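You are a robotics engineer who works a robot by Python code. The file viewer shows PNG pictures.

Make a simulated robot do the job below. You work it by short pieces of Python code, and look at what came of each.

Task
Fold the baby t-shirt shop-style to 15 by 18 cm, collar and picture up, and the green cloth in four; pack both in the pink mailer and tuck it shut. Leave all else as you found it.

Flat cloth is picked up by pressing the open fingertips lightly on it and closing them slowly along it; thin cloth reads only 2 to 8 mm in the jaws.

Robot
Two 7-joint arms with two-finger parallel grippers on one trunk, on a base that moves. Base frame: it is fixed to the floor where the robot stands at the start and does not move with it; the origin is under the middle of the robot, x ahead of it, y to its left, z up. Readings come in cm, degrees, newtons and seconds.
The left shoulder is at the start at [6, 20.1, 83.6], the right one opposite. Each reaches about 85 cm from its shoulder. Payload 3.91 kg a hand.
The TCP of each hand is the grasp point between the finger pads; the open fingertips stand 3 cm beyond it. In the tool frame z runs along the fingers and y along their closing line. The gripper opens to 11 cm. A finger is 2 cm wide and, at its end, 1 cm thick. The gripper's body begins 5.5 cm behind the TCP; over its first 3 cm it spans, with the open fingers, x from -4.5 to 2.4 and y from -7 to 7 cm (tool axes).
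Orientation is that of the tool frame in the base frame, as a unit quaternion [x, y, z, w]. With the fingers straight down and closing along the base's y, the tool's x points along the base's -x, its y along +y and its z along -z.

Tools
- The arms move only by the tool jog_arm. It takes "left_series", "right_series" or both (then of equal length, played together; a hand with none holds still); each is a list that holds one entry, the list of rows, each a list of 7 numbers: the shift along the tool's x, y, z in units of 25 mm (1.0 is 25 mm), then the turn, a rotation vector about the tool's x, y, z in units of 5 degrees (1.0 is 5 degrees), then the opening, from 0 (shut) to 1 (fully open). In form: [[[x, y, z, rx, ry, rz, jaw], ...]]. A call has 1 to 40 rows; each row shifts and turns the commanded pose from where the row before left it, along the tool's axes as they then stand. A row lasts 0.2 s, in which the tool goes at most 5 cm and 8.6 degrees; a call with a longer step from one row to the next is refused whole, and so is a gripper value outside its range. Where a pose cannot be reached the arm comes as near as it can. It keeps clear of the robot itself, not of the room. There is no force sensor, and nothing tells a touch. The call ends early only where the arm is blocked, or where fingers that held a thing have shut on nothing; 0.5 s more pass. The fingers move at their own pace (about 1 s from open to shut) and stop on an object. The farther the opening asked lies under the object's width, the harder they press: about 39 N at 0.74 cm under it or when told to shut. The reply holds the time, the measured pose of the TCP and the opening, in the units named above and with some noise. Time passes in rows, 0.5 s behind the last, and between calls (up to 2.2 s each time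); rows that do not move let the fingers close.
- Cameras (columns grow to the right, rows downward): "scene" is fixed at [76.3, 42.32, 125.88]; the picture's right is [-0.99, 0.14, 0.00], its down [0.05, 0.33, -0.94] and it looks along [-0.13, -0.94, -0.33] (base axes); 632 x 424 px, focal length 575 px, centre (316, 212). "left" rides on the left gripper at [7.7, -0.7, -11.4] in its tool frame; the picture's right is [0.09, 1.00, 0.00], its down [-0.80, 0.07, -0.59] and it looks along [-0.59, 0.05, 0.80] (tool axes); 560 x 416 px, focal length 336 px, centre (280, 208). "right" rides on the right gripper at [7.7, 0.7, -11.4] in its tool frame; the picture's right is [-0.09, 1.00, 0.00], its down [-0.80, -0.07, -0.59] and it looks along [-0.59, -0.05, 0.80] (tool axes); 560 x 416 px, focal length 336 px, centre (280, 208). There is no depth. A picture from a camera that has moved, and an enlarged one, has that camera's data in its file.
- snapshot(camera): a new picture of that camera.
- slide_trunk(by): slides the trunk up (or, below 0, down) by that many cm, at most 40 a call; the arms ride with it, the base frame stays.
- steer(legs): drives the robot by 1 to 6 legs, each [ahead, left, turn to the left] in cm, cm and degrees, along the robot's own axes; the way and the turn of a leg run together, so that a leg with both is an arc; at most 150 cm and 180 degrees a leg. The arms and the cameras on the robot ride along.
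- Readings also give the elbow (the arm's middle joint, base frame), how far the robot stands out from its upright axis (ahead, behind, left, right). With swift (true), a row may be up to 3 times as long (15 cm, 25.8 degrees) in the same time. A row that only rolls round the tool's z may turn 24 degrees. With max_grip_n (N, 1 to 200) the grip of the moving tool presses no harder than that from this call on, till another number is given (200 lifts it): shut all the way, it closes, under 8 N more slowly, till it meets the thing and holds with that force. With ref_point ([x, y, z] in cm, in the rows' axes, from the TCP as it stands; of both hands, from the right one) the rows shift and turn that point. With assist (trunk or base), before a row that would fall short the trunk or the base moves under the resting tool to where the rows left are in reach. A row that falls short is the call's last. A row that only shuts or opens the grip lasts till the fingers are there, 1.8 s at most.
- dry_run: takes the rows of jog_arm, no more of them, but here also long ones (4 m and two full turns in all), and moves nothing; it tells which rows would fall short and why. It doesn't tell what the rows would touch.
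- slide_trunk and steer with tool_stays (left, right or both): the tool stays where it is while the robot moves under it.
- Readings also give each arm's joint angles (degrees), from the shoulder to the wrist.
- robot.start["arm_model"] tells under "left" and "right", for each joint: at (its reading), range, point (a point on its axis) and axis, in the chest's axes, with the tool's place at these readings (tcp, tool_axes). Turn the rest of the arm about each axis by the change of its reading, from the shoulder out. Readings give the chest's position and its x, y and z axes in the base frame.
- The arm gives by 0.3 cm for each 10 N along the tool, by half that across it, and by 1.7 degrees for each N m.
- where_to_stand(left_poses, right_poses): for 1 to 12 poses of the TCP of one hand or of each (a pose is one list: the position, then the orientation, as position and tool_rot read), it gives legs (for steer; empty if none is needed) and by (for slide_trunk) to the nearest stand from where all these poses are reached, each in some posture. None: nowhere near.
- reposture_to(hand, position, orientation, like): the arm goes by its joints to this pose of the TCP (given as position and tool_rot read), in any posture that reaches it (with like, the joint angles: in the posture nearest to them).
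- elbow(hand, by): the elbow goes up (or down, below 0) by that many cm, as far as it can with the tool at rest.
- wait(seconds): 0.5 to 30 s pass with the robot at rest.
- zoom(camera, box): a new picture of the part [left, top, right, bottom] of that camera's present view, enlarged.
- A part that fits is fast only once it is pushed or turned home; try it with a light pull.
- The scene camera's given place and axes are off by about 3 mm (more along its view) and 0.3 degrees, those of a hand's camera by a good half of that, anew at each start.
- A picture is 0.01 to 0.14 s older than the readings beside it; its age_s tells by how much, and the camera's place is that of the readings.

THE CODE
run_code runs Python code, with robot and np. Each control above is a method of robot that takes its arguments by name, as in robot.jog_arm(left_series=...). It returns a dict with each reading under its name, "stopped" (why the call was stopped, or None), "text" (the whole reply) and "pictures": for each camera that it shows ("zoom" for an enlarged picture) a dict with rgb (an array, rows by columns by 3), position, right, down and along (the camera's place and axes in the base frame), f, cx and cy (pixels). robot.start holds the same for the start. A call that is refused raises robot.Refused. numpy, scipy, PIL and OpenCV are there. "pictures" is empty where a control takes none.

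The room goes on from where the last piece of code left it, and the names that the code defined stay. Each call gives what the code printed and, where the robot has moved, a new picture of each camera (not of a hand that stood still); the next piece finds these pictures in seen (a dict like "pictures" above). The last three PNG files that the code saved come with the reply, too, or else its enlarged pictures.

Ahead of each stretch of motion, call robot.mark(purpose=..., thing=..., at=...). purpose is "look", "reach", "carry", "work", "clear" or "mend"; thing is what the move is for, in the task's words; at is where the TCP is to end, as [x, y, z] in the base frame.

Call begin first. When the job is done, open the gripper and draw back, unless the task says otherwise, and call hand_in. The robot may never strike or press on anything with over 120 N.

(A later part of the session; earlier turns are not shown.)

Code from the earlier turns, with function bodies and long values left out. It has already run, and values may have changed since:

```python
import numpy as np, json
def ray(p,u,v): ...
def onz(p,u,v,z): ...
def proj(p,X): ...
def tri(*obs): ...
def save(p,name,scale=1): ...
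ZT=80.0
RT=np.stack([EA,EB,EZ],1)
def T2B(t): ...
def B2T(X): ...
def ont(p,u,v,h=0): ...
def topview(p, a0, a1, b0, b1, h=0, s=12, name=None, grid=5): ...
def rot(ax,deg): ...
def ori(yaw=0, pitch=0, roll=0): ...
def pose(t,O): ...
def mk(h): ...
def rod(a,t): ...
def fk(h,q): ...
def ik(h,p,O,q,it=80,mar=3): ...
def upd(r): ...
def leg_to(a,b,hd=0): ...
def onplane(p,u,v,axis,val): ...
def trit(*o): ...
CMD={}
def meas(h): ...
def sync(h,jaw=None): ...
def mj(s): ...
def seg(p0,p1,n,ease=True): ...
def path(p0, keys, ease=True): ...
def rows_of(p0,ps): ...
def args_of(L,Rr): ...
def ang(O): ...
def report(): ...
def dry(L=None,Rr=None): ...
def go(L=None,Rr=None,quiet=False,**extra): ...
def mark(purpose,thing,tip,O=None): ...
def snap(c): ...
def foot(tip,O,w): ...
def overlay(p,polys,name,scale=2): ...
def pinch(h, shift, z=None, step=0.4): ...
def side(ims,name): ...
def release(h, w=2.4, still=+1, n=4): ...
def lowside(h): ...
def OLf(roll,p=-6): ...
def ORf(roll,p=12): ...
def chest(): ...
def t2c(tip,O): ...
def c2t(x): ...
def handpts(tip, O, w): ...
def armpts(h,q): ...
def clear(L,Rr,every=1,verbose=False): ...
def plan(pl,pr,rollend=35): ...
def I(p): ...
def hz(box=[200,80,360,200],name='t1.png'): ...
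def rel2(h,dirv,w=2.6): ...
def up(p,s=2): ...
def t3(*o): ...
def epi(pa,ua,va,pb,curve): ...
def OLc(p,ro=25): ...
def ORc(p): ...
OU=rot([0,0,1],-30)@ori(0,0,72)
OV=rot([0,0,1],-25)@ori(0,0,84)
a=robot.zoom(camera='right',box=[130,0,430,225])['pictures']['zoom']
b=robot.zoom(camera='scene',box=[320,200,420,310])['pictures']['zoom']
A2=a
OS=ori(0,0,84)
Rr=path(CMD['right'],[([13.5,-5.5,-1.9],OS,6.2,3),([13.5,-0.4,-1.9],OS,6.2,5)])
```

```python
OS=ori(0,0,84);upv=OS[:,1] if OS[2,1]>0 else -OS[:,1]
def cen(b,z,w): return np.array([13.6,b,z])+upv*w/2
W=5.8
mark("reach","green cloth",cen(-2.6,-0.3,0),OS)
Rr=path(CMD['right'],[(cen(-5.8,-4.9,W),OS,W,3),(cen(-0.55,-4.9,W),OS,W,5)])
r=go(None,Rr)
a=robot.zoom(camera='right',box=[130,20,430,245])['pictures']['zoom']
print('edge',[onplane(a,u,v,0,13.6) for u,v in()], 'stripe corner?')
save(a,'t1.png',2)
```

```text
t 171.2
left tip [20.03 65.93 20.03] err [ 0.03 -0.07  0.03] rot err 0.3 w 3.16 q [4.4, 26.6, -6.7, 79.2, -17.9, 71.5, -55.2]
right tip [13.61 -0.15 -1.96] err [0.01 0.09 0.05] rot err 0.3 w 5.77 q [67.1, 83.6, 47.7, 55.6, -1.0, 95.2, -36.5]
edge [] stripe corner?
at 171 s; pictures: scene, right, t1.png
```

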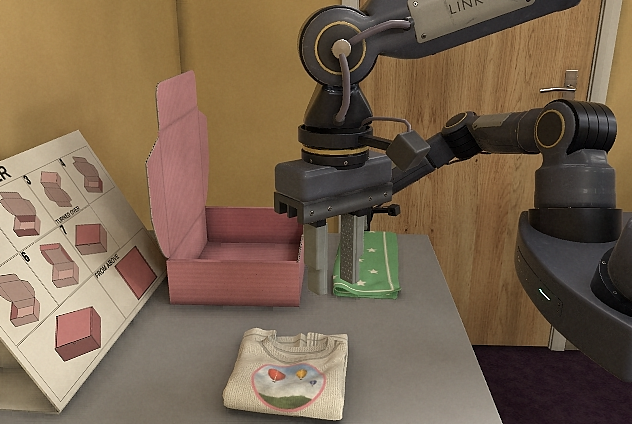

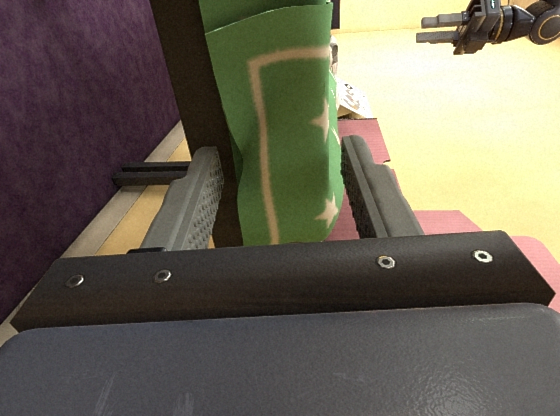

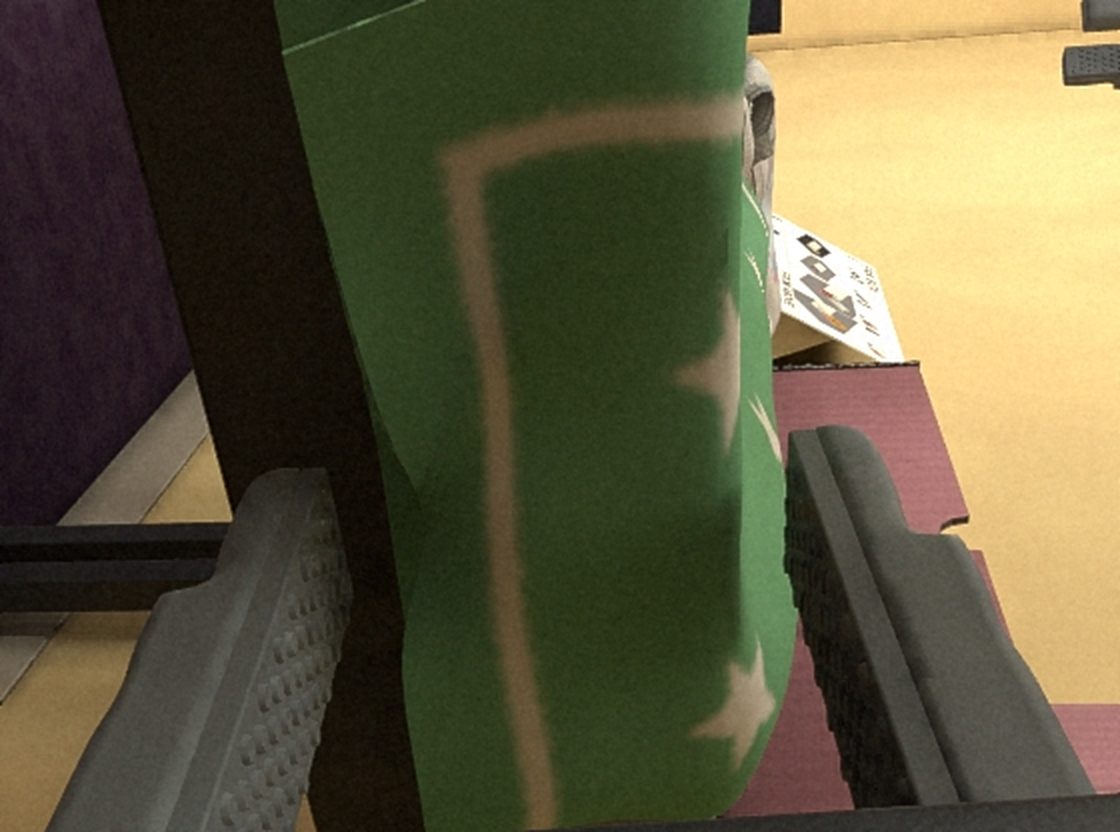

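```python
print('corner',t3((A2,368,38),(a,283,52)),'stripe corner',t3((A2,472,103),(a,455,160)),'star',t3((A2,620,255),(a,675,380)),'star2',t3((A2,640,522),(a,692,737)))
print('edge kink',t3((A2,447,375),(a,418,500)),'edge bulge',t3((A2,438,470),(a,404,660)))
```

```text
corner (array([ 7.68, -2.14, -3.87]), [0.01, 0.01]) stripe corner (array([ 8.74, -1.85, -2.48]), [0.03, 0.03]) star (array([11.27, -1.43, -0.41]), [0.02, 0.02]) star2 (array([16.29, -1.38, -0.34]), [0.02, 0.02])
edge kink (array([13.87,  0.81, -4.06]), [0.11, 0.11]) edge bulge (array([14.79, -1.65, -4.  ]), [0.01, 0.01])
at 171 s; pictures: none, as the robot has not moved
```

```python
Rr=path(CMD['right'],[(cen(0.3,-4.9,W),OS,W,2),(cen(0.3,-3.85,W),OS,W,3),(cen(-1.1,-3.3,W),OS,W,3),(cen(-2.1,-2.4,W),OS,W,3),(cen(-2.6,-1.2,W),OS,W,2),(cen(-2.6,-0.3,W),OS,W,2)])
r=go(None,Rr)
a=robot.zoom(camera='right',box=[130,20,430,245])['pictures']['zoom'];save(a,'t1.png',2)
```

```text
t 174.5
left tip [20.03 65.92 20.04] err [ 0.03 -0.08  0.04] rot err 0.3 w 3.16 q [4.4, 26.6, -6.7, 79.3, -17.9, 71.5, -55.2]
right tip [13.54 -2.25  2.62] err [-0.06  0.05  0.04] rot err 0.4 w 5.77 q [68.7, 78.5, 50.1, 57.7, 0.6, 97.6, -33.1]
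at 175 s; pictures: scene, right, t1.png
```

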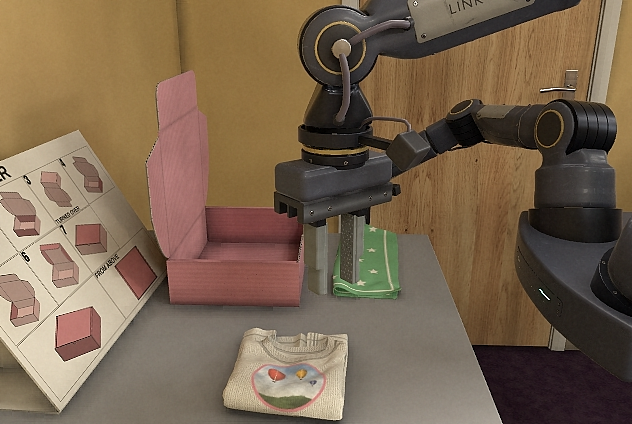

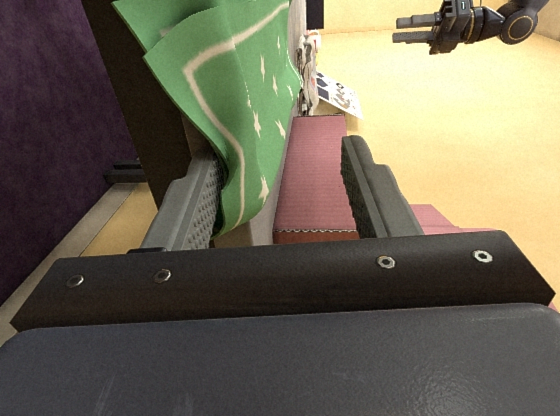

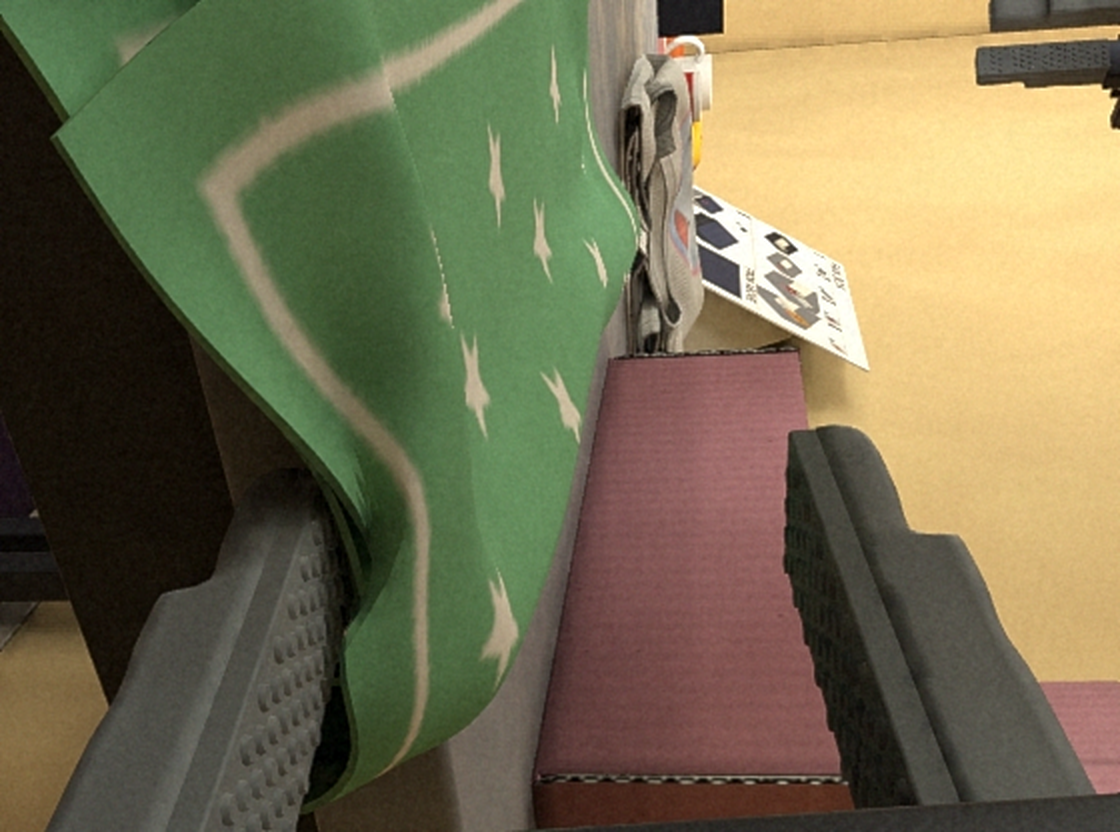

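```python
t,O=meas('right');padp=t-upv*5.77/2
def onpad(p,u,v,off=0):
    o,d=ray(p,u,v);o=B2T(o);d=RT.T@d;X=o+d*((padp+upv*off-o)@upv)/(d@upv);return (O.T@(X-padp)).round(2)
print('tool coords (x toward robot, z along finger, 0 = tip)')
for u,v in((315,478),(340,520),(358,560),(358,600),(345,632)):print((u,v),onpad(a,u/2,v/2,0.15))
for u,v in((322,470),(345,540),(352,600)):print('lower',(u,v),onpad(a,u/2,v/2,0.05))
for u,v in((400,460),(420,520),(422,600)):print('stripe',[onpad(a,u/2,v/2,o) for o in(0.8,1.1,1.4)])
z=robot.zoom(camera='right',box=[180,120,280,200])['pictures']['zoom']
```

```text
tool coords (x toward robot, z along finger, 0 = tip)
(315, 478) [ 1.57  0.16 -1.52]
(340, 520) [ 0.62  0.16 -0.77]
(358, 560) [-0.25  0.15 -0.25]
(358, 600) [-0.58  0.15 -0.72]
(345, 632) [-0.41  0.16 -1.72]
lower (322, 470) [ 1.28  0.06 -0.72]
lower (345, 540) [ 0.09  0.05 -0.31]
lower (352, 600) [-0.63  0.05 -0.62]
stripe [array([0.78, 0.8 , 0.46]), array([ 1.57,  1.11, -1.23]), array([ 2.36,  1.42, -2.93])]
stripe [array([-0.51,  0.79,  1.21]), array([ 0.43,  1.1 , -0.57]), array([ 1.37,  1.42, -2.35])]
stripe [array([-1.25,  0.79,  0.26]), array([-0.23,  1.11, -1.41]), array([ 0.8 ,  1.42, -3.08])]
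at 175 s; pictures: 305_zoom.png
```

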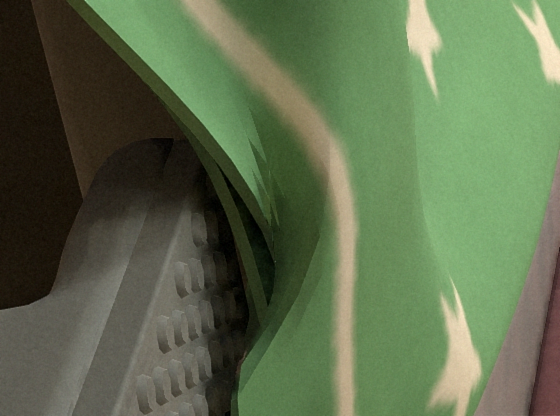

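```python
def cena(a_,b,z,w): return np.array([a_,b,z])+upv*w/2
Rr=path(CMD['right'],[(cena(12.3,-2.6,0.4,W),OS,W,3),(cena(13.7,-1.5,0.7,4.6),OS,4.6,3)])
ws=[3.8,3.0,2.2,1.4,0.6,0,0];prev=4.6
for w in ws: Rr.append((cena(13.7,-1.3,0.7,(w+prev)/2+0.2),OS,w));prev=w
r=go(None,Rr)
a=robot.zoom(camera='right',box=[130,20,430,245])['pictures']['zoom'];save(a,'t1.png',2)
b=robot.zoom(camera='scene',box=[320,200,420,310])['pictures']['zoom'];save(b,'t2.png',1)
```

```text
t 177.4
left tip [20.03 65.92 20.04] err [ 0.03 -0.08  0.04] rot err 0.3 w 3.16 q [4.4, 26.6, -6.7, 79.3, -17.9, 71.5, -55.2]
right tip [13.63 -1.2   0.79] err [-0.07  0.09 -0.01] rot err 0.3 w 0.31 q [67.9, 80.4, 48.9, 57.3, 0.2, 96.3, -34.4]
at 178 s; pictures: scene, right, t1.png, t2.png
```

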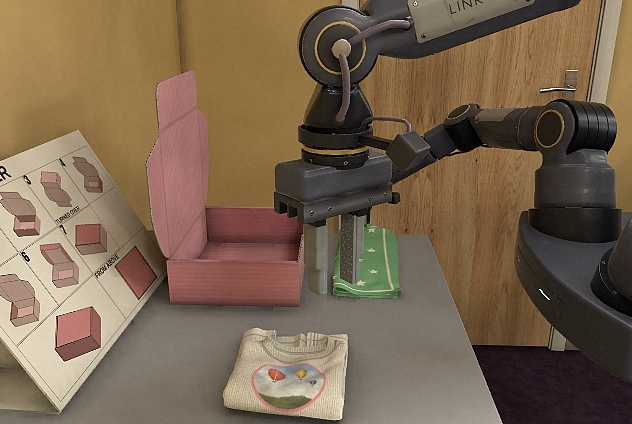

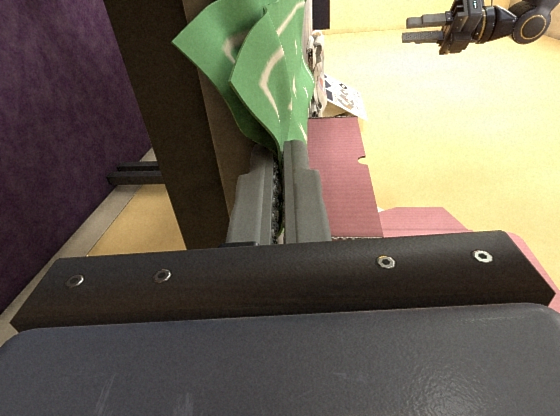

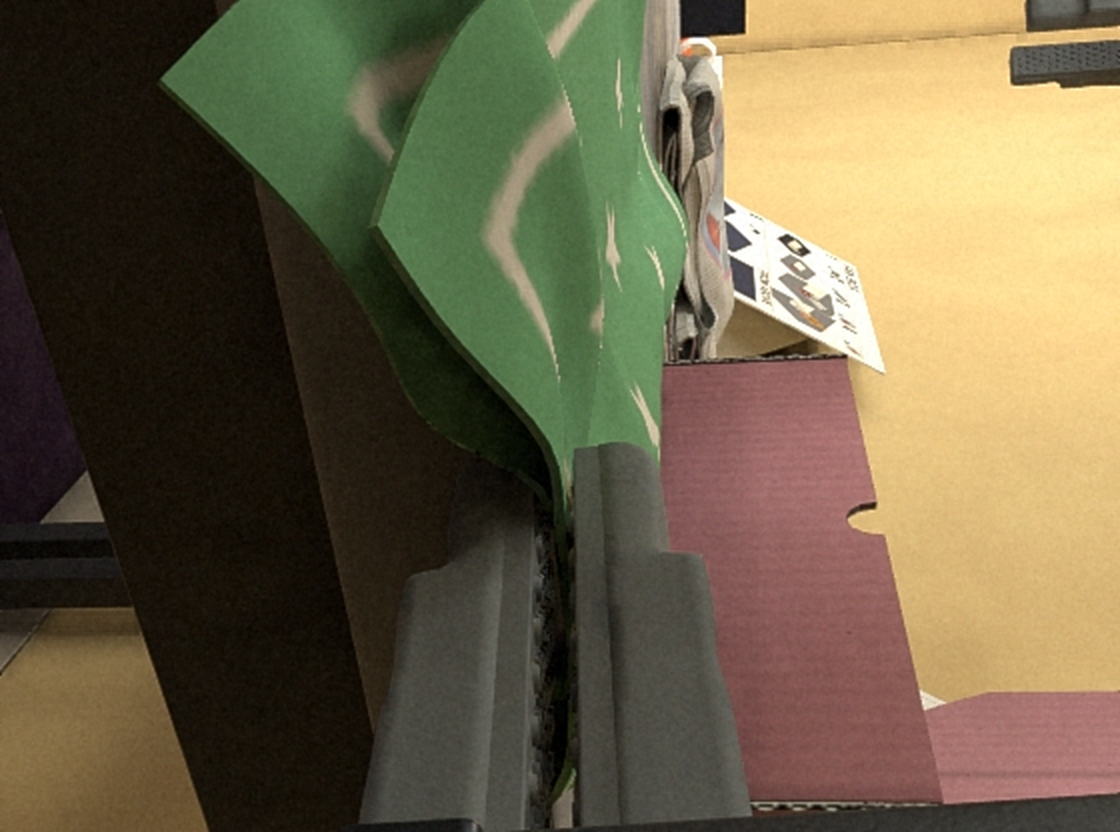

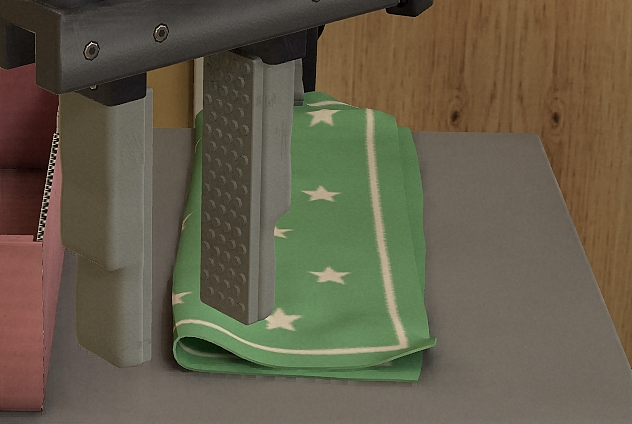

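```python
print('left end',ont(b,418,381,0.1),ont(b,190,373,0.1))
mark("work","green cloth",[14.3,27,2],ori(0,0,-35))
r=go(None,path(CMD['right'],[([13.7,-0.9,4.0],ori(0,0,68),0,3),([13.7,1.2,8.3],ori(0,0,46),0,4)]))
b=robot.zoom(camera='scene',box=[310,175,430,305])['pictures']['zoom'];save(b,'t2.png',2)
```

```text
left end [ 9.76 30.7   0.1 ] [19.75 30.32  0.1 ]
t 179.4
left tip [20.02 65.94 20.02] err [ 0.02 -0.06  0.02] rot err 0.3 w 3.16 q [4.4, 26.7, -6.8, 79.3, -17.9, 71.4, -55.2]
right tip [13.6   1.26  8.32] err [-0.1   0.06  0.02] rot err 0.3 w 0.31 q [64.8, 47.3, 48.7, 88.1, -10.6, 68.1, -19.1]
at 180 s; pictures: scene, right, t2.png
```

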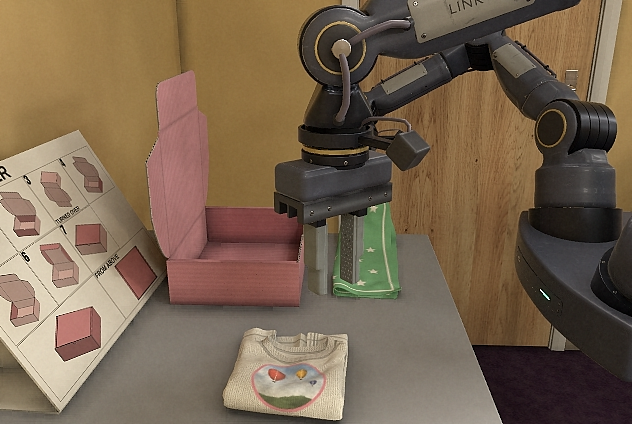

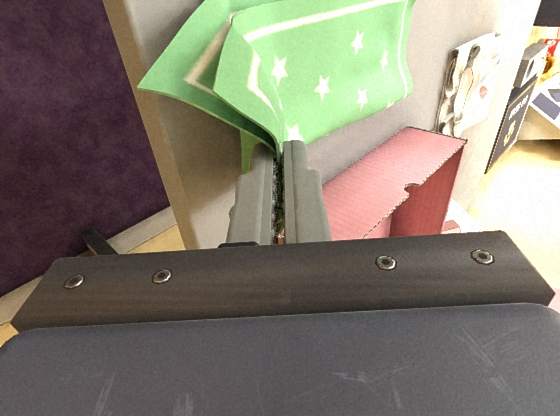

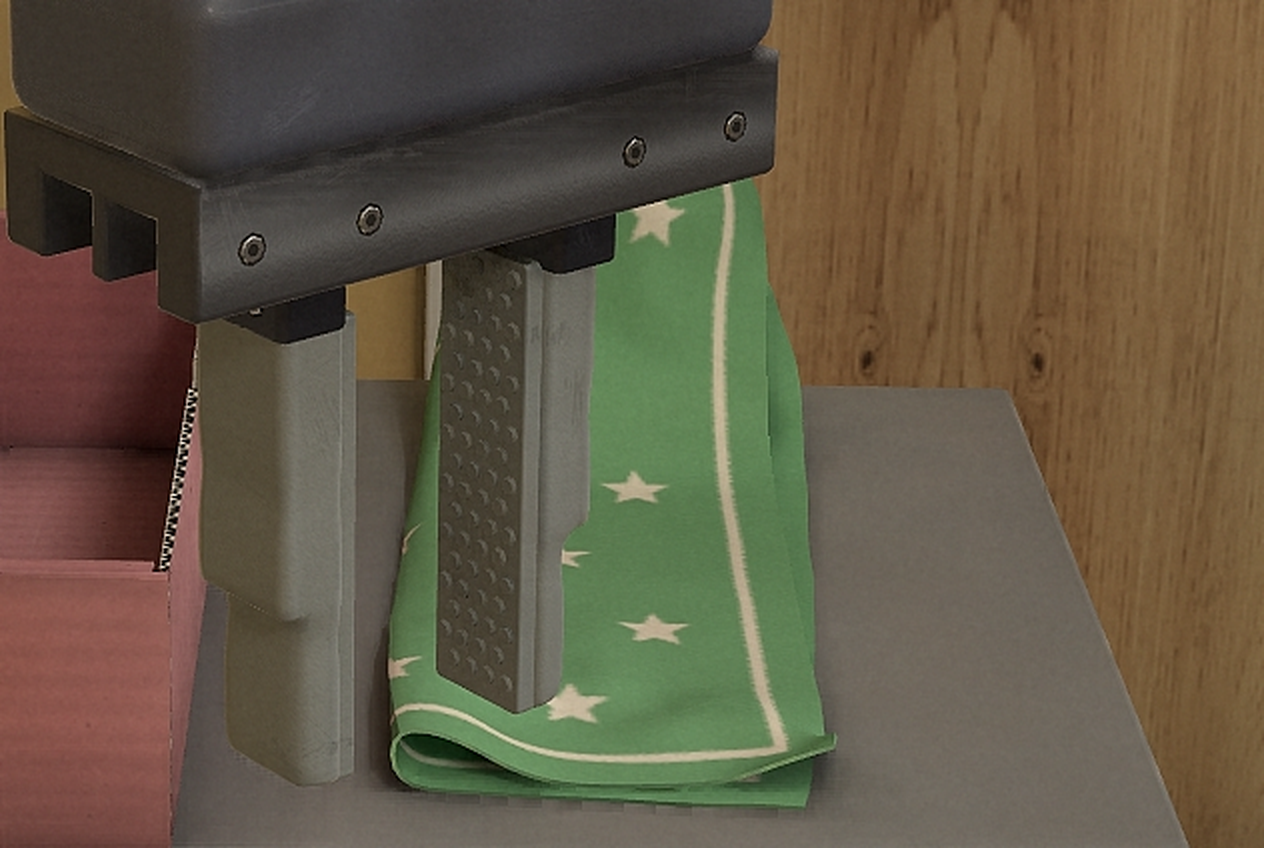

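```python
def OY(ro,yw): return rot([0,0,1],yw)@ori(0,0,ro)
Rr=path(CMD['right'],[([14.0,6,12.5],OY(22,0),0,4),([14.4,13,14.2],OY(0,-1),0,4),([14.8,20.5,12],OY(-18,-2),0,4),([15.1,26,6.5],OY(-32,-4),0,4),([15.2,28,2.2],OY(-40,-4),0,4)])
d=robot.dry_run(**args_of(None,Rr)[0])['text'];print(d);clear(None,Rr,every=3);dry(None,Rr)
if 'every row' in d:
    r=go(None,Rr)
    P16={c:snap(c) for c in('left','right','scene')}
    b=robot.zoom(camera='scene',box=[310,225,430,315])['pictures']['zoom'];save(b,'t2.png',2)
    topview(P16['right'],4,24,8,36,h=0.4,s=26,grid=2,name='t1.png')
```

```text
every row is in reach
arm gap [28.7 28.7 28.7 28.7 22.6 15.2 13.2] q [  5.  27.  -7.  79. -18.  71. -55.] [-23.  74.  18.  74. -59.  91.  72.]
right_series 20 rows; max step 2.4 cm 6.0 deg
every row is in reach
t 184.1
left tip [20.03 66.11 19.98] err [ 0.03  0.11 -0.02] rot err 0.3 w 3.16 q [4.4, 26.5, -6.7, 79.4, -17.9, 71.4, -55.1]
right tip [15.1  28.19  2.28] err [-0.1   0.19  0.08] rot err 0.4 w 0.31 q [-23.4, 73.7, 18.6, 75.0, -59.2, 91.5, 73.4]
at 184 s; pictures: scene, right, t2.png, t1.png
```

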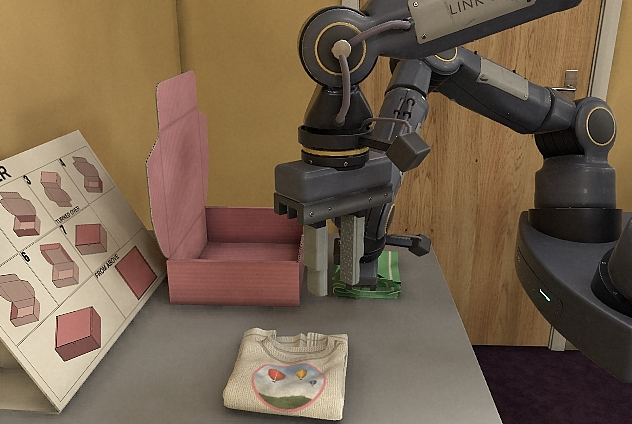

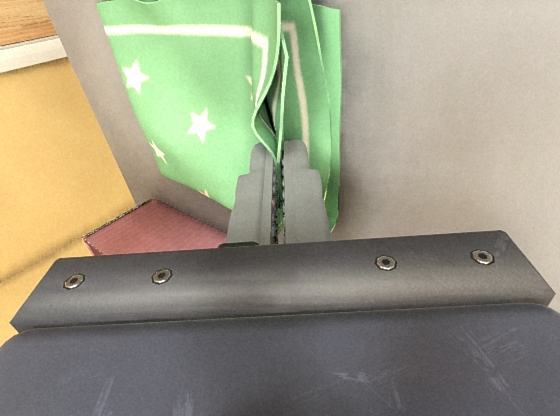

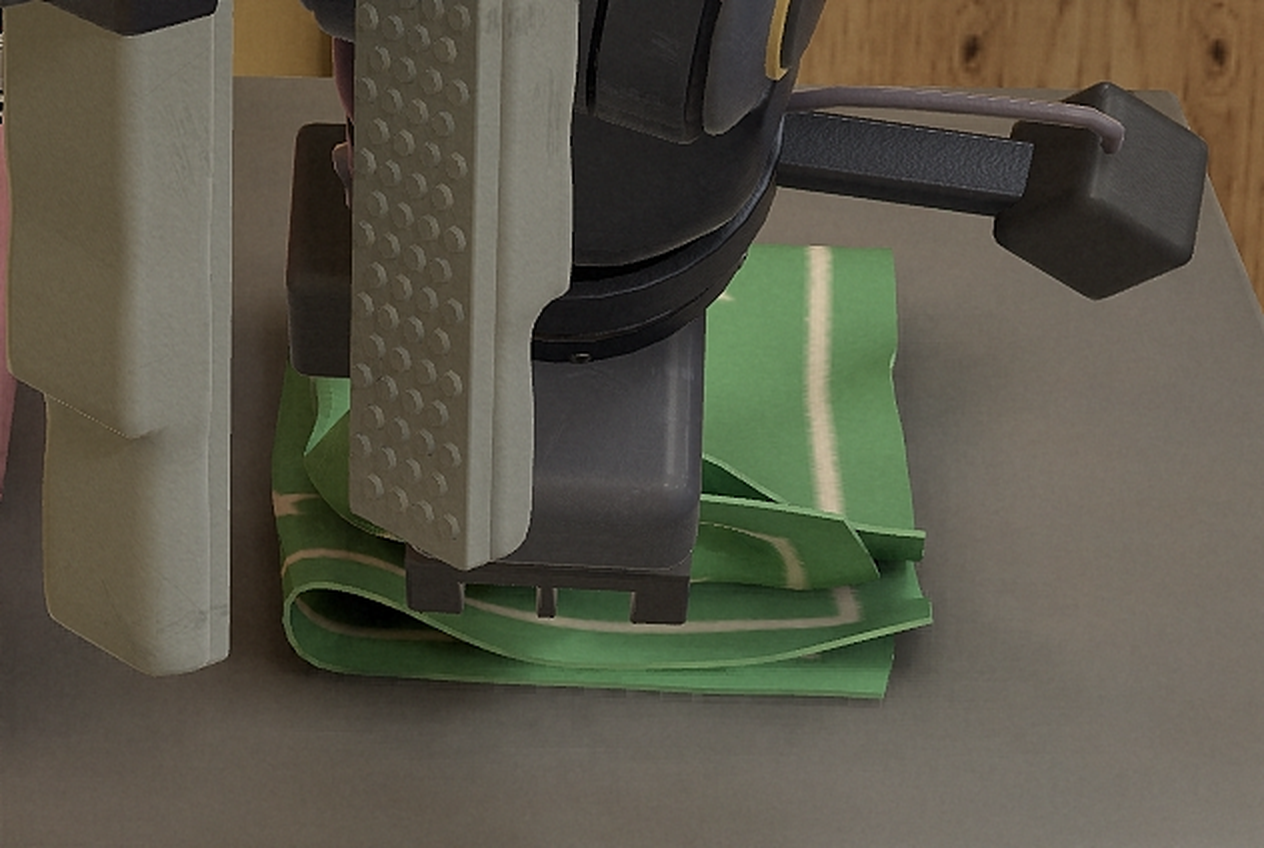

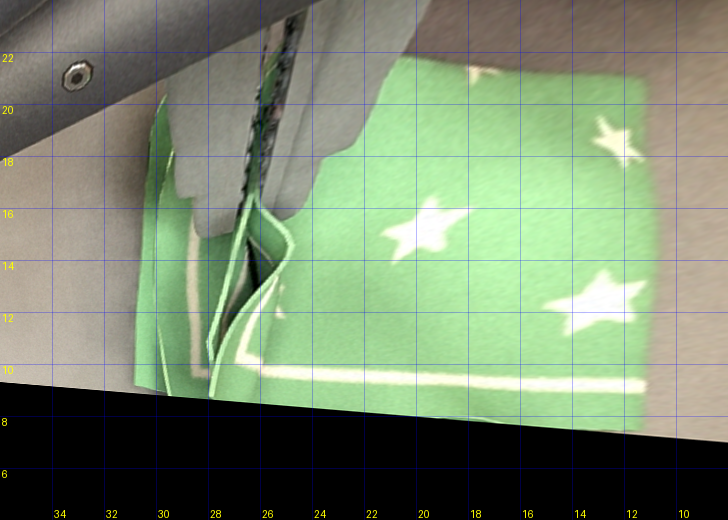

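```python
Oe=OY(-44,-4)
r=go(None,path(CMD['right'],[([15.3,28.7,1.6],Oe,0,3)]),quiet=True)
Rr=rel2('right',[0,0.9,0.65],2.4)
Rr+=path(Rr[-1],[([15.3,32.6,4.2],Oe,2.6,3),([14,27,11],OY(-15,-2),3.4,5),([13.5,19,12],ori(),4,4)])
dry(None,Rr);clear(None,Rr,every=3)
mark("clear","green cloth",[13.5,19,12])
r=go(None,Rr)
P17={c:snap(c) for c in('left','right','scene')}
b=robot.zoom(camera='scene',box=[310,225,430,315])['pictures']['zoom'];save(b,'t2.png',2)
topview(P17['right'],4,24,8,36,h=0.6,s=26,grid=2,name='t1.png')
```

```text
right_series 17 rows; max step 2.9 cm 5.8 deg
every row is in reach
arm gap [12.3 11.4  8.7  9.8 20.3 28.7] q [  4.  27.  -7.  79. -18.  71. -55.] [ 13.  36.  37. 104. -46.  63.  48.]
t 190.3
left tip [20.05 66.04 19.99] err [ 0.05  0.04 -0.01] rot err 0.3 w 3.16 q [4.4, 26.6, -6.7, 79.3, -17.9, 71.4, -55.2]
right tip [13.39 19.01 12.08] err [-0.11  0.01  0.08] rot err 0.3 w 4.02 q [12.1, 35.8, 36.9, 104.6, -45.6, 62.6, 48.2]
at 190 s; pictures: scene, right, t2.png, t1.png
```

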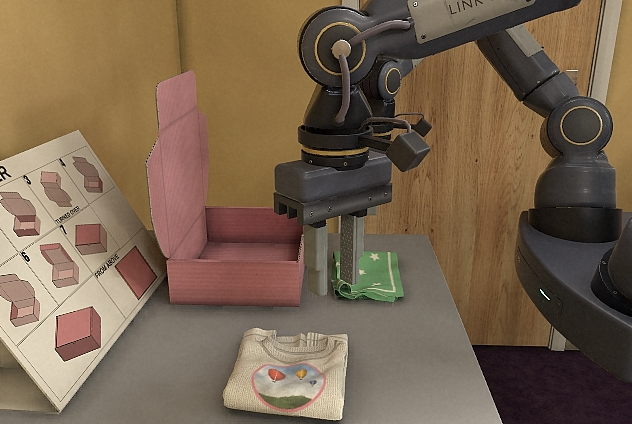

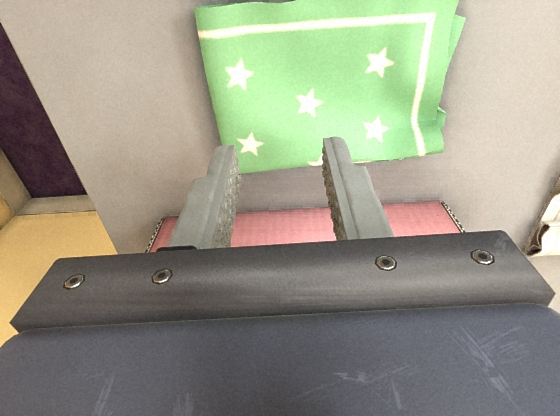

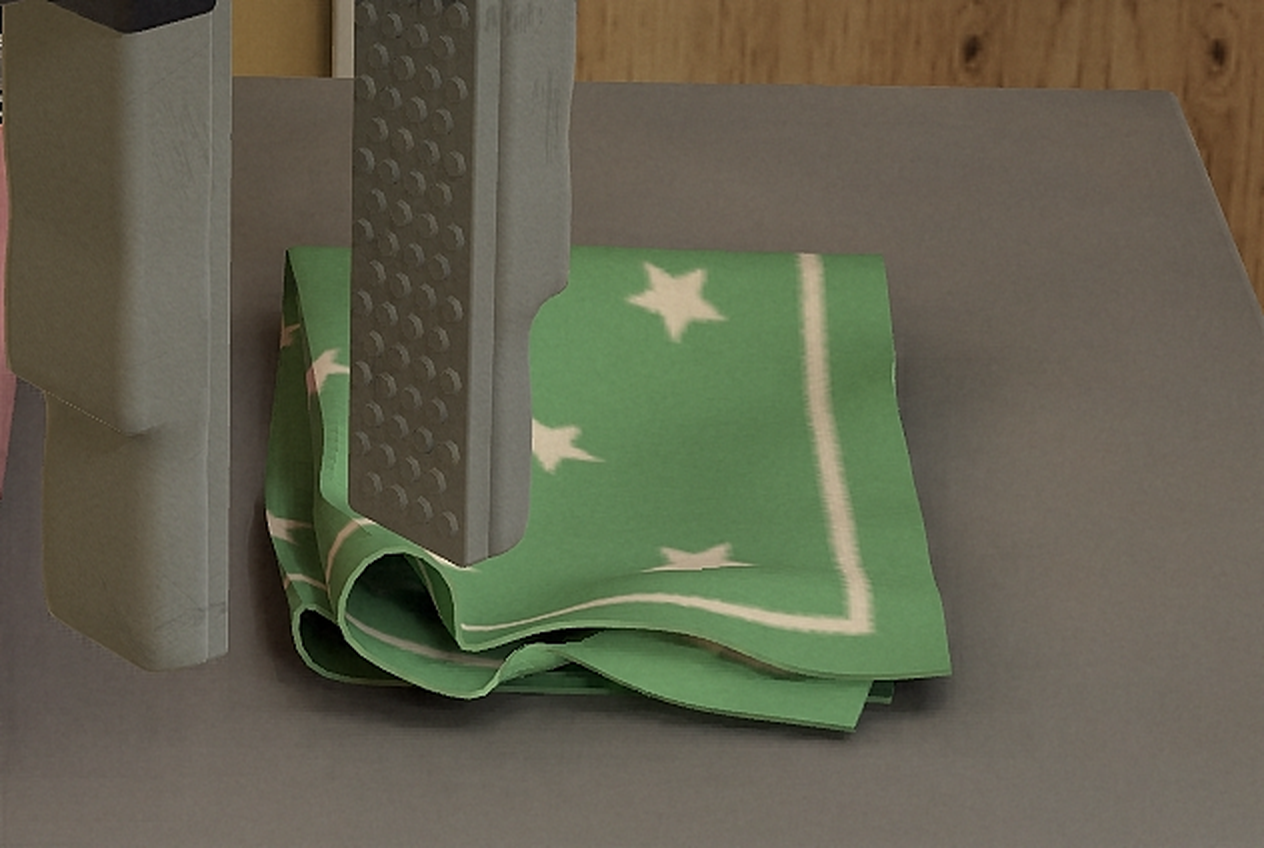

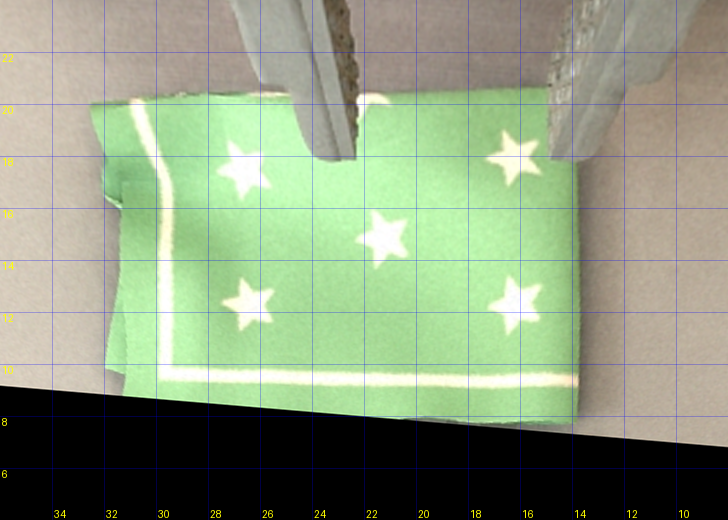

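```python
lg=leg_to(-23,34);print(lg)
OF=ori(0,0,5)
mark("reach","green cloth",[14.6,15.5,0.3],OF)
r=upd(robot.steer(legs=[lg],tool_stays='right'));print(r['stopped'],r['time'],B2T(r['robot x, y, heading'][:2]+[ZT]),r['robot x, y, heading'])
for h in('left','right'):sync(h)
report()
Rr=path(CMD['right'],[([14.4,15.8,7],OF,4,4),([14.6,15.5,4],OF,4,3)])
r=go(None,Rr)
p=robot.zoom(camera='right',box=[140,0,420,210])['pictures']['zoom'];overlay(p,foot([14.6,15.5,0.3],OF,4),'t1.png')
print([ont(p,u,v,1.2) for u,v in((220,100),)])
```

```text
[7.75671895614014, 2.1186119681087168, -0.10000000000000014]
None 192.8 [-23.21  33.57   0.  ] [18.6, -33.11, -10.5]
left tip [27.65 68.06 20.  ] err [0. 0. 0.] rot err 0.0 w 3.16 q [4.4, 26.6, -6.7, 79.2, -17.9, 71.5, -55.2]
right tip [13.13 19.04 12.03] err [0. 0. 0.] rot err 0.0 w 4.02 q [17.6, 24.8, 40.1, 120.9, -43.0, 56.2, 50.4]
t 195.3
left tip [27.64 68.06 20.01] err [-0.01 -0.    0.01] rot err 0.0 w 3.16 q [4.4, 26.6, -6.7, 79.2, -17.9, 71.5, -55.2]
right tip [14.63 15.57  4.06] err [0.03 0.07 0.06] rot err 0.2 w 4.02 q [25.0, 33.6, 31.4, 121.9, -51.8, 41.9, 45.3]
[array([10.19, 14.84,  1.2 ])]
at 195 s; pictures: scene, right, left, t1.png
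```

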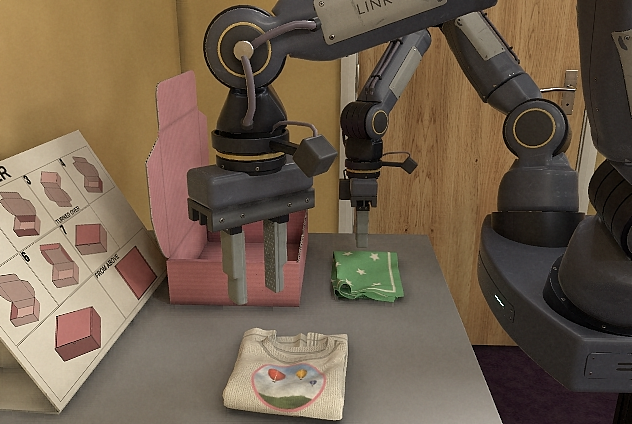

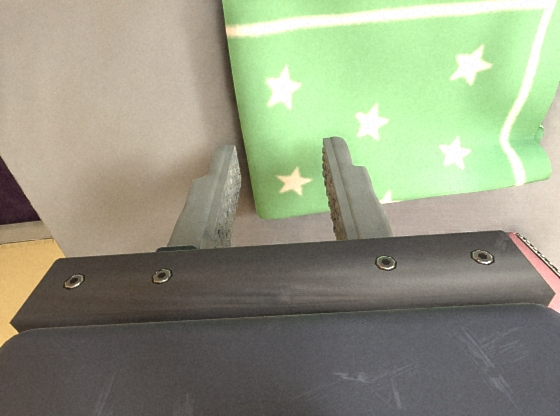

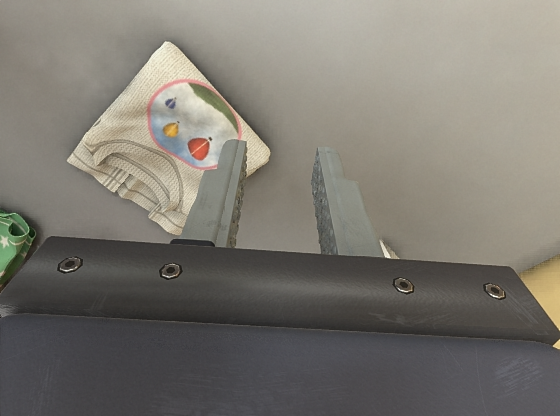

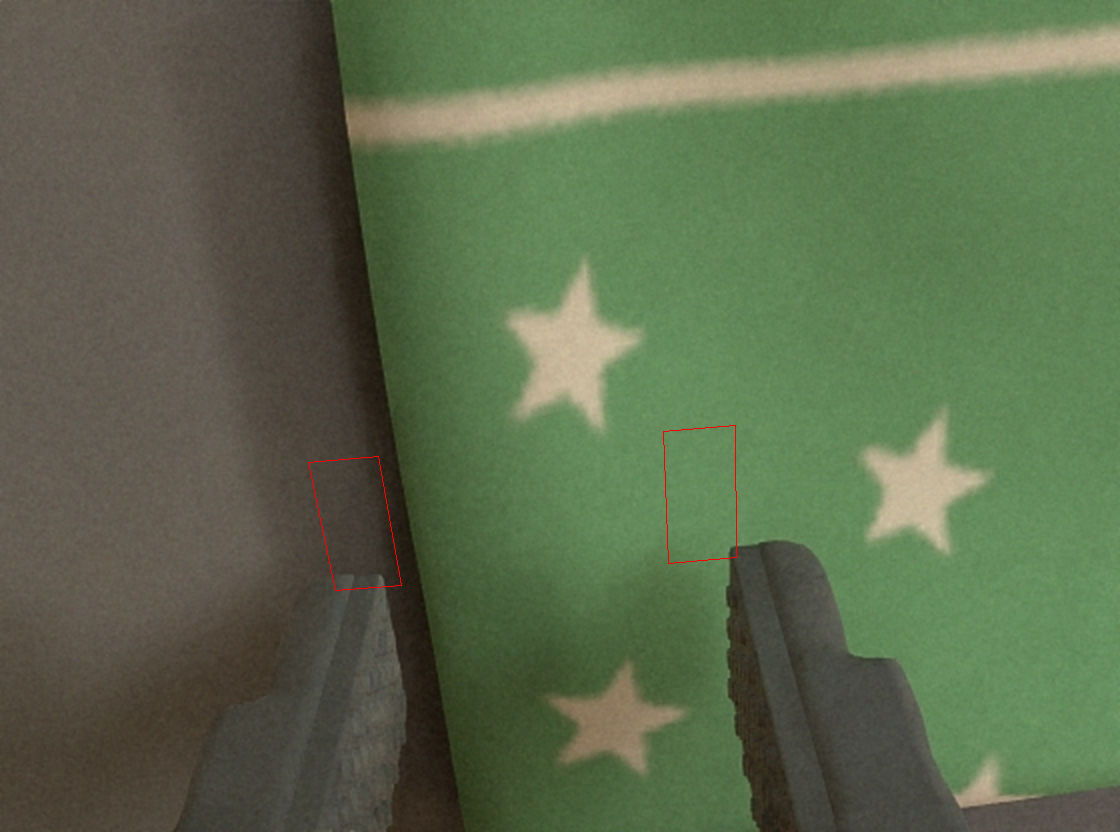

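```python
r=go(None,path(CMD['right'],[([14.6,15.45,1.0],OF,4,3),([14.6,15.45,0.12],OF,4,3)]))
r=go(None,pinch('right',[0,1.55,0],0.16))
a=robot.zoom(camera='right',box=[160,0,400,180])['pictures']['zoom']
mark("carry","green cloth",[37,16,1.5],ori(0,0,8))
r=go(None,path(CMD['right'],[([14.6,17.8,6],ori(0,0,8),0,5)]))
b=robot.zoom(camera='scene',box=[315,215,425,310])['pictures']['zoom'];side([I(a),I(b)],'t1.png')
```

```text
t 196.8
left tip [27.6  68.05 20.04] err [-0.05 -0.01  0.04] rot err 0.0 w 3.16 q [4.4, 26.6, -6.7, 79.2, -17.9, 71.5, -55.2]
right tip [14.57 15.57  0.26] err [-0.03  0.12  0.14] rot err 0.1 w 4.02 q [23.7, 39.5, 26.9, 121.9, -59.8, 37.4, 51.0]
t 199.8
left tip [27.63 68.06 20.01] err [-0.02 -0.    0.01] rot err 0.0 w 3.16 q [4.4, 26.6, -6.7, 79.2, -17.9, 71.5, -55.2]
right tip [14.65 17.11  0.32] err [0.05 0.11 0.16] rot err 0.2 w 1.17 q [20.6, 40.4, 26.5, 121.8, -60.2, 37.4, 54.2]
t 201.2
left tip [27.62 68.05 20.02] err [-0.03 -0.02  0.02] rot err 0.0 w 3.16 q [4.4, 26.6, -6.7, 79.2, -17.9, 71.5, -55.2]
right tip [14.57 17.91  6.01] err [-0.03  0.11  0.01] rot err 0.3 w 1.13 q [24.9, 32.0, 35.2, 121.8, -47.1, 42.6, 44.5]
at 201 s; pictures: scene, right, t1.png
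```

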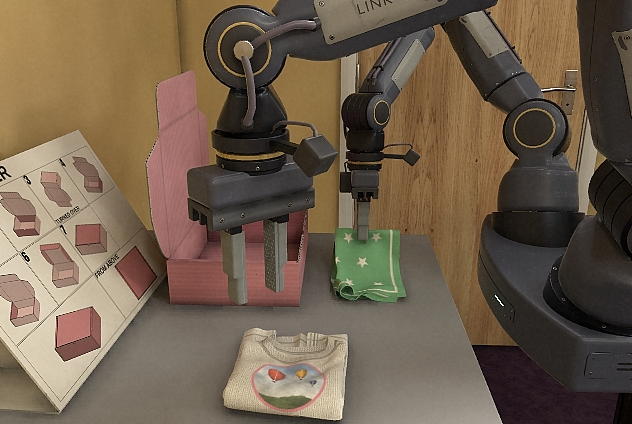

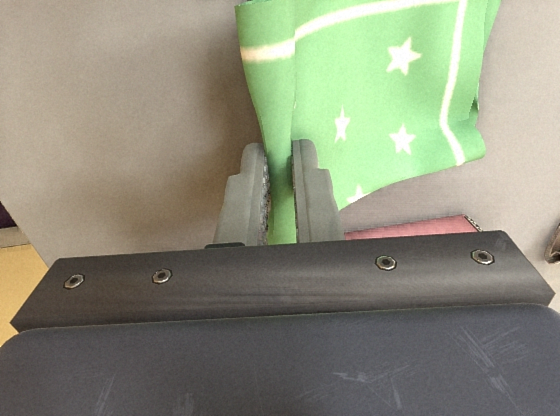

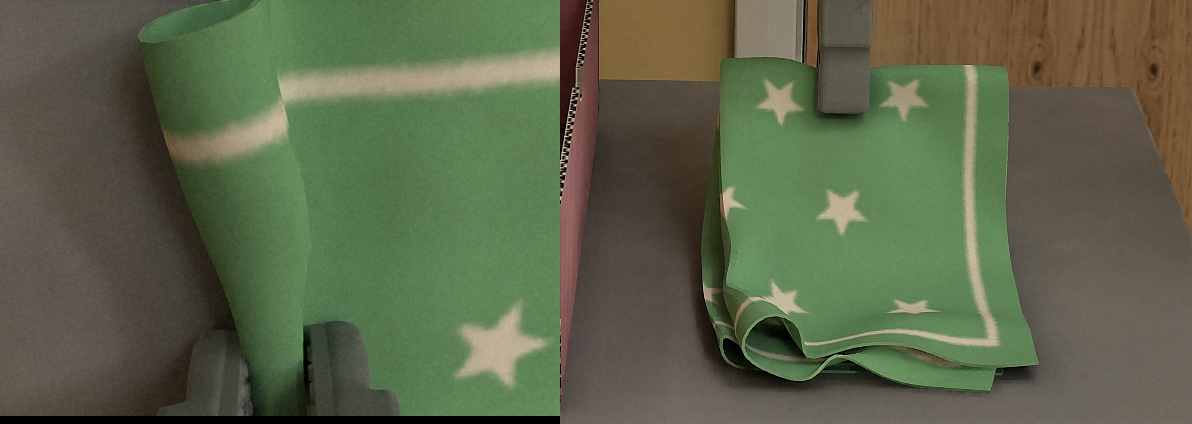

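```python
Rr=path(CMD['right'],[([15.5,22,15],ori(0,0,16),0,5),([20,24.5,24],ori(0,0,20),0,5),([30,26,25],ori(0,0,20),0,5),([37,27,23],ori(0,0,20),0,5),([37,27.3,17],ori(0,0,20),0,5)])
d=robot.dry_run(**args_of(None,Rr)[0])['text'];print(d);clear(None,Rr,every=4)
if 'every row' in d:
    r=go(None,Rr)
    b=robot.zoom(camera='scene',box=[170,140,340,310])['pictures']['zoom'];save(b,'t1.png',2)
```

```text
every row is in reach
arm gap [28.7 28.7 28.7 28.7 28.7 28.7 28.7] q [  4.  27.  -7.  79. -18.  72. -55.] [  9.  56.  43.  61. -35.  75.  28.]
t 206.6
left tip [27.65 68.08 20.  ] err [-0.    0.02  0.  ] rot err 0.0 w 3.16 q [4.4, 26.5, -6.7, 79.3, -17.9, 71.5, -55.2]
right tip [37.03 27.46 16.97] err [ 0.03  0.16 -0.03] rot err 0.1 w 0.74 q [9.3, 55.9, 43.3, 61.4, -36.2, 74.9, 29.1]
at 207 s; pictures: scene, right, t1.png
```

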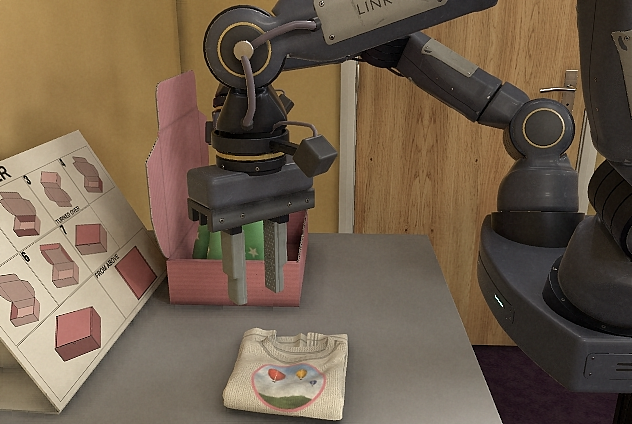

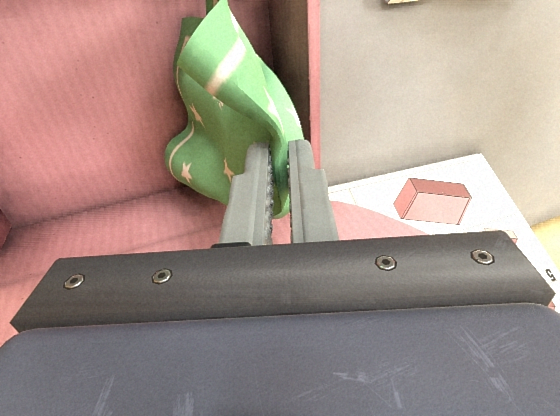

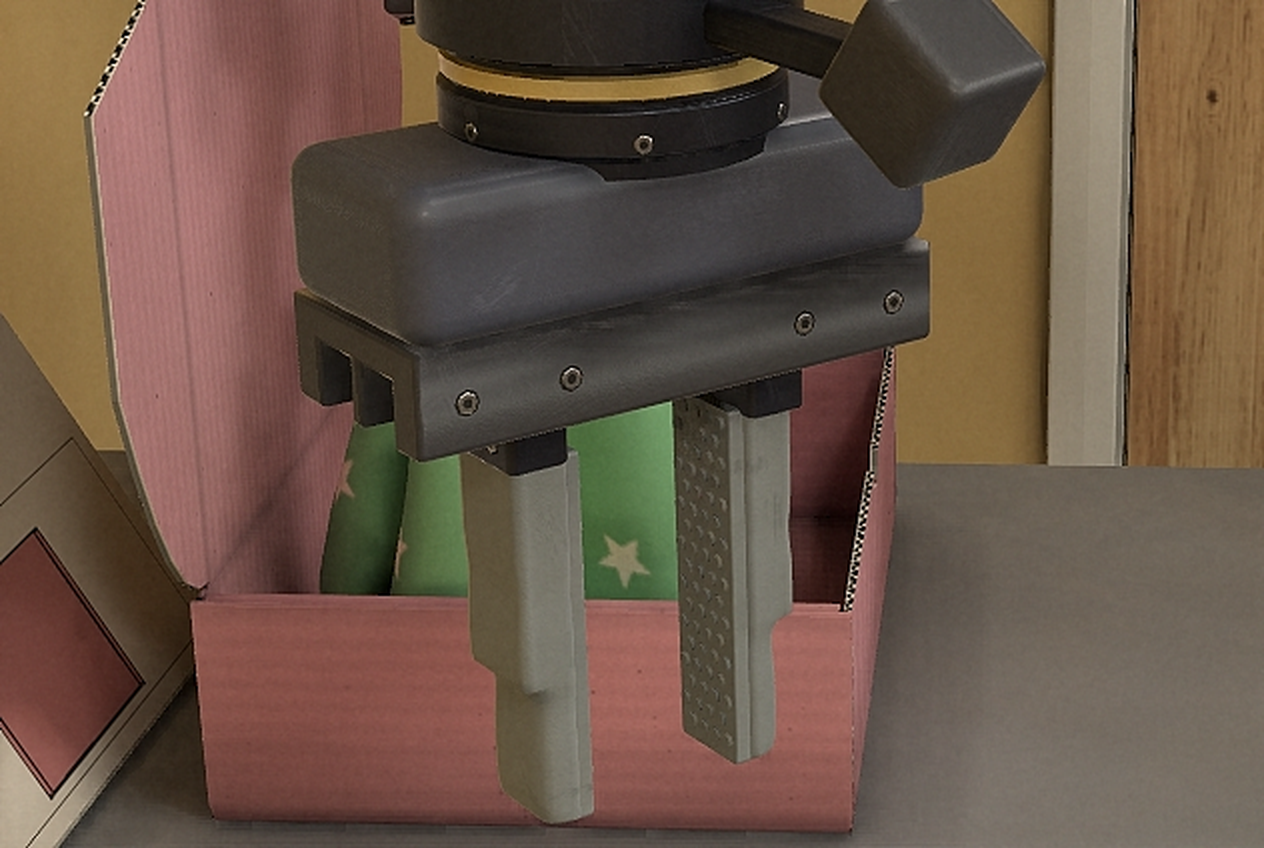

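```python
Rr=path(CMD['right'],[([37,31.3,16],ori(0,0,24),0,4),([37,31.0,14.3],ori(0,0,24),0,3),([37,26.8,14.1],ori(0,0,26),0,4),([37,23.3,12.9],ori(0,0,28),0,3),([37,19.3,9.7],ori(0,0,28),0,4),([37,15.8,5.8],ori(0,0,20),0,4),([37,13.6,2.6],ori(0,0,10),0,4)])
def lowest_over_rim(ps):
    # least height of the gripper body over the box's right and left walls
    out=[]
    for t,O,w in ps:
        m=99
        for y in np.linspace(-7,7,29):
            for x in(-4.5,2.4):
                X=t+O@np.array([x,y,-8.5])
                if X[1]<7.3 or X[1]>32.6 or X[0]<26.6:m=min(m,X[2]-7.85)
        out.append(m)
    return np.round(out,1)
print(lowest_over_rim(Rr))
d=robot.dry_run(**args_of(None,Rr)[0])['text'];print(d)
if 'every row' in d:
    r=go(None,Rr)
    b=robot.zoom(camera='right',box=[200,0,560,270])['pictures']['zoom'];save(b,'t1.png',2)
```

```text
[99.  19.3 18.7 18.2 17.6 16.9 16.7 16.8 99.  99.  99.  99.  99.  99.
 99.  99.  99.  99.  99.  99.   4.1  3.5  3.   2.3  1.9  1.9]
every row is in reach
t 212.6
left tip [27.64 68.06 20.01] err [-0.01 -0.    0.01] rot err 0.0 w 3.16 q [4.4, 26.4, -6.7, 79.3, -17.9, 71.5, -55.2]
right tip [37.05 13.69  2.61] err [0.05 0.09 0.01] rot err 0.3 w 0.74 q [21.7, 60.8, 35.0, 67.3, -45.2, 64.7, 19.8]
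at 213 s; pictures: scene, right, t1.png
```

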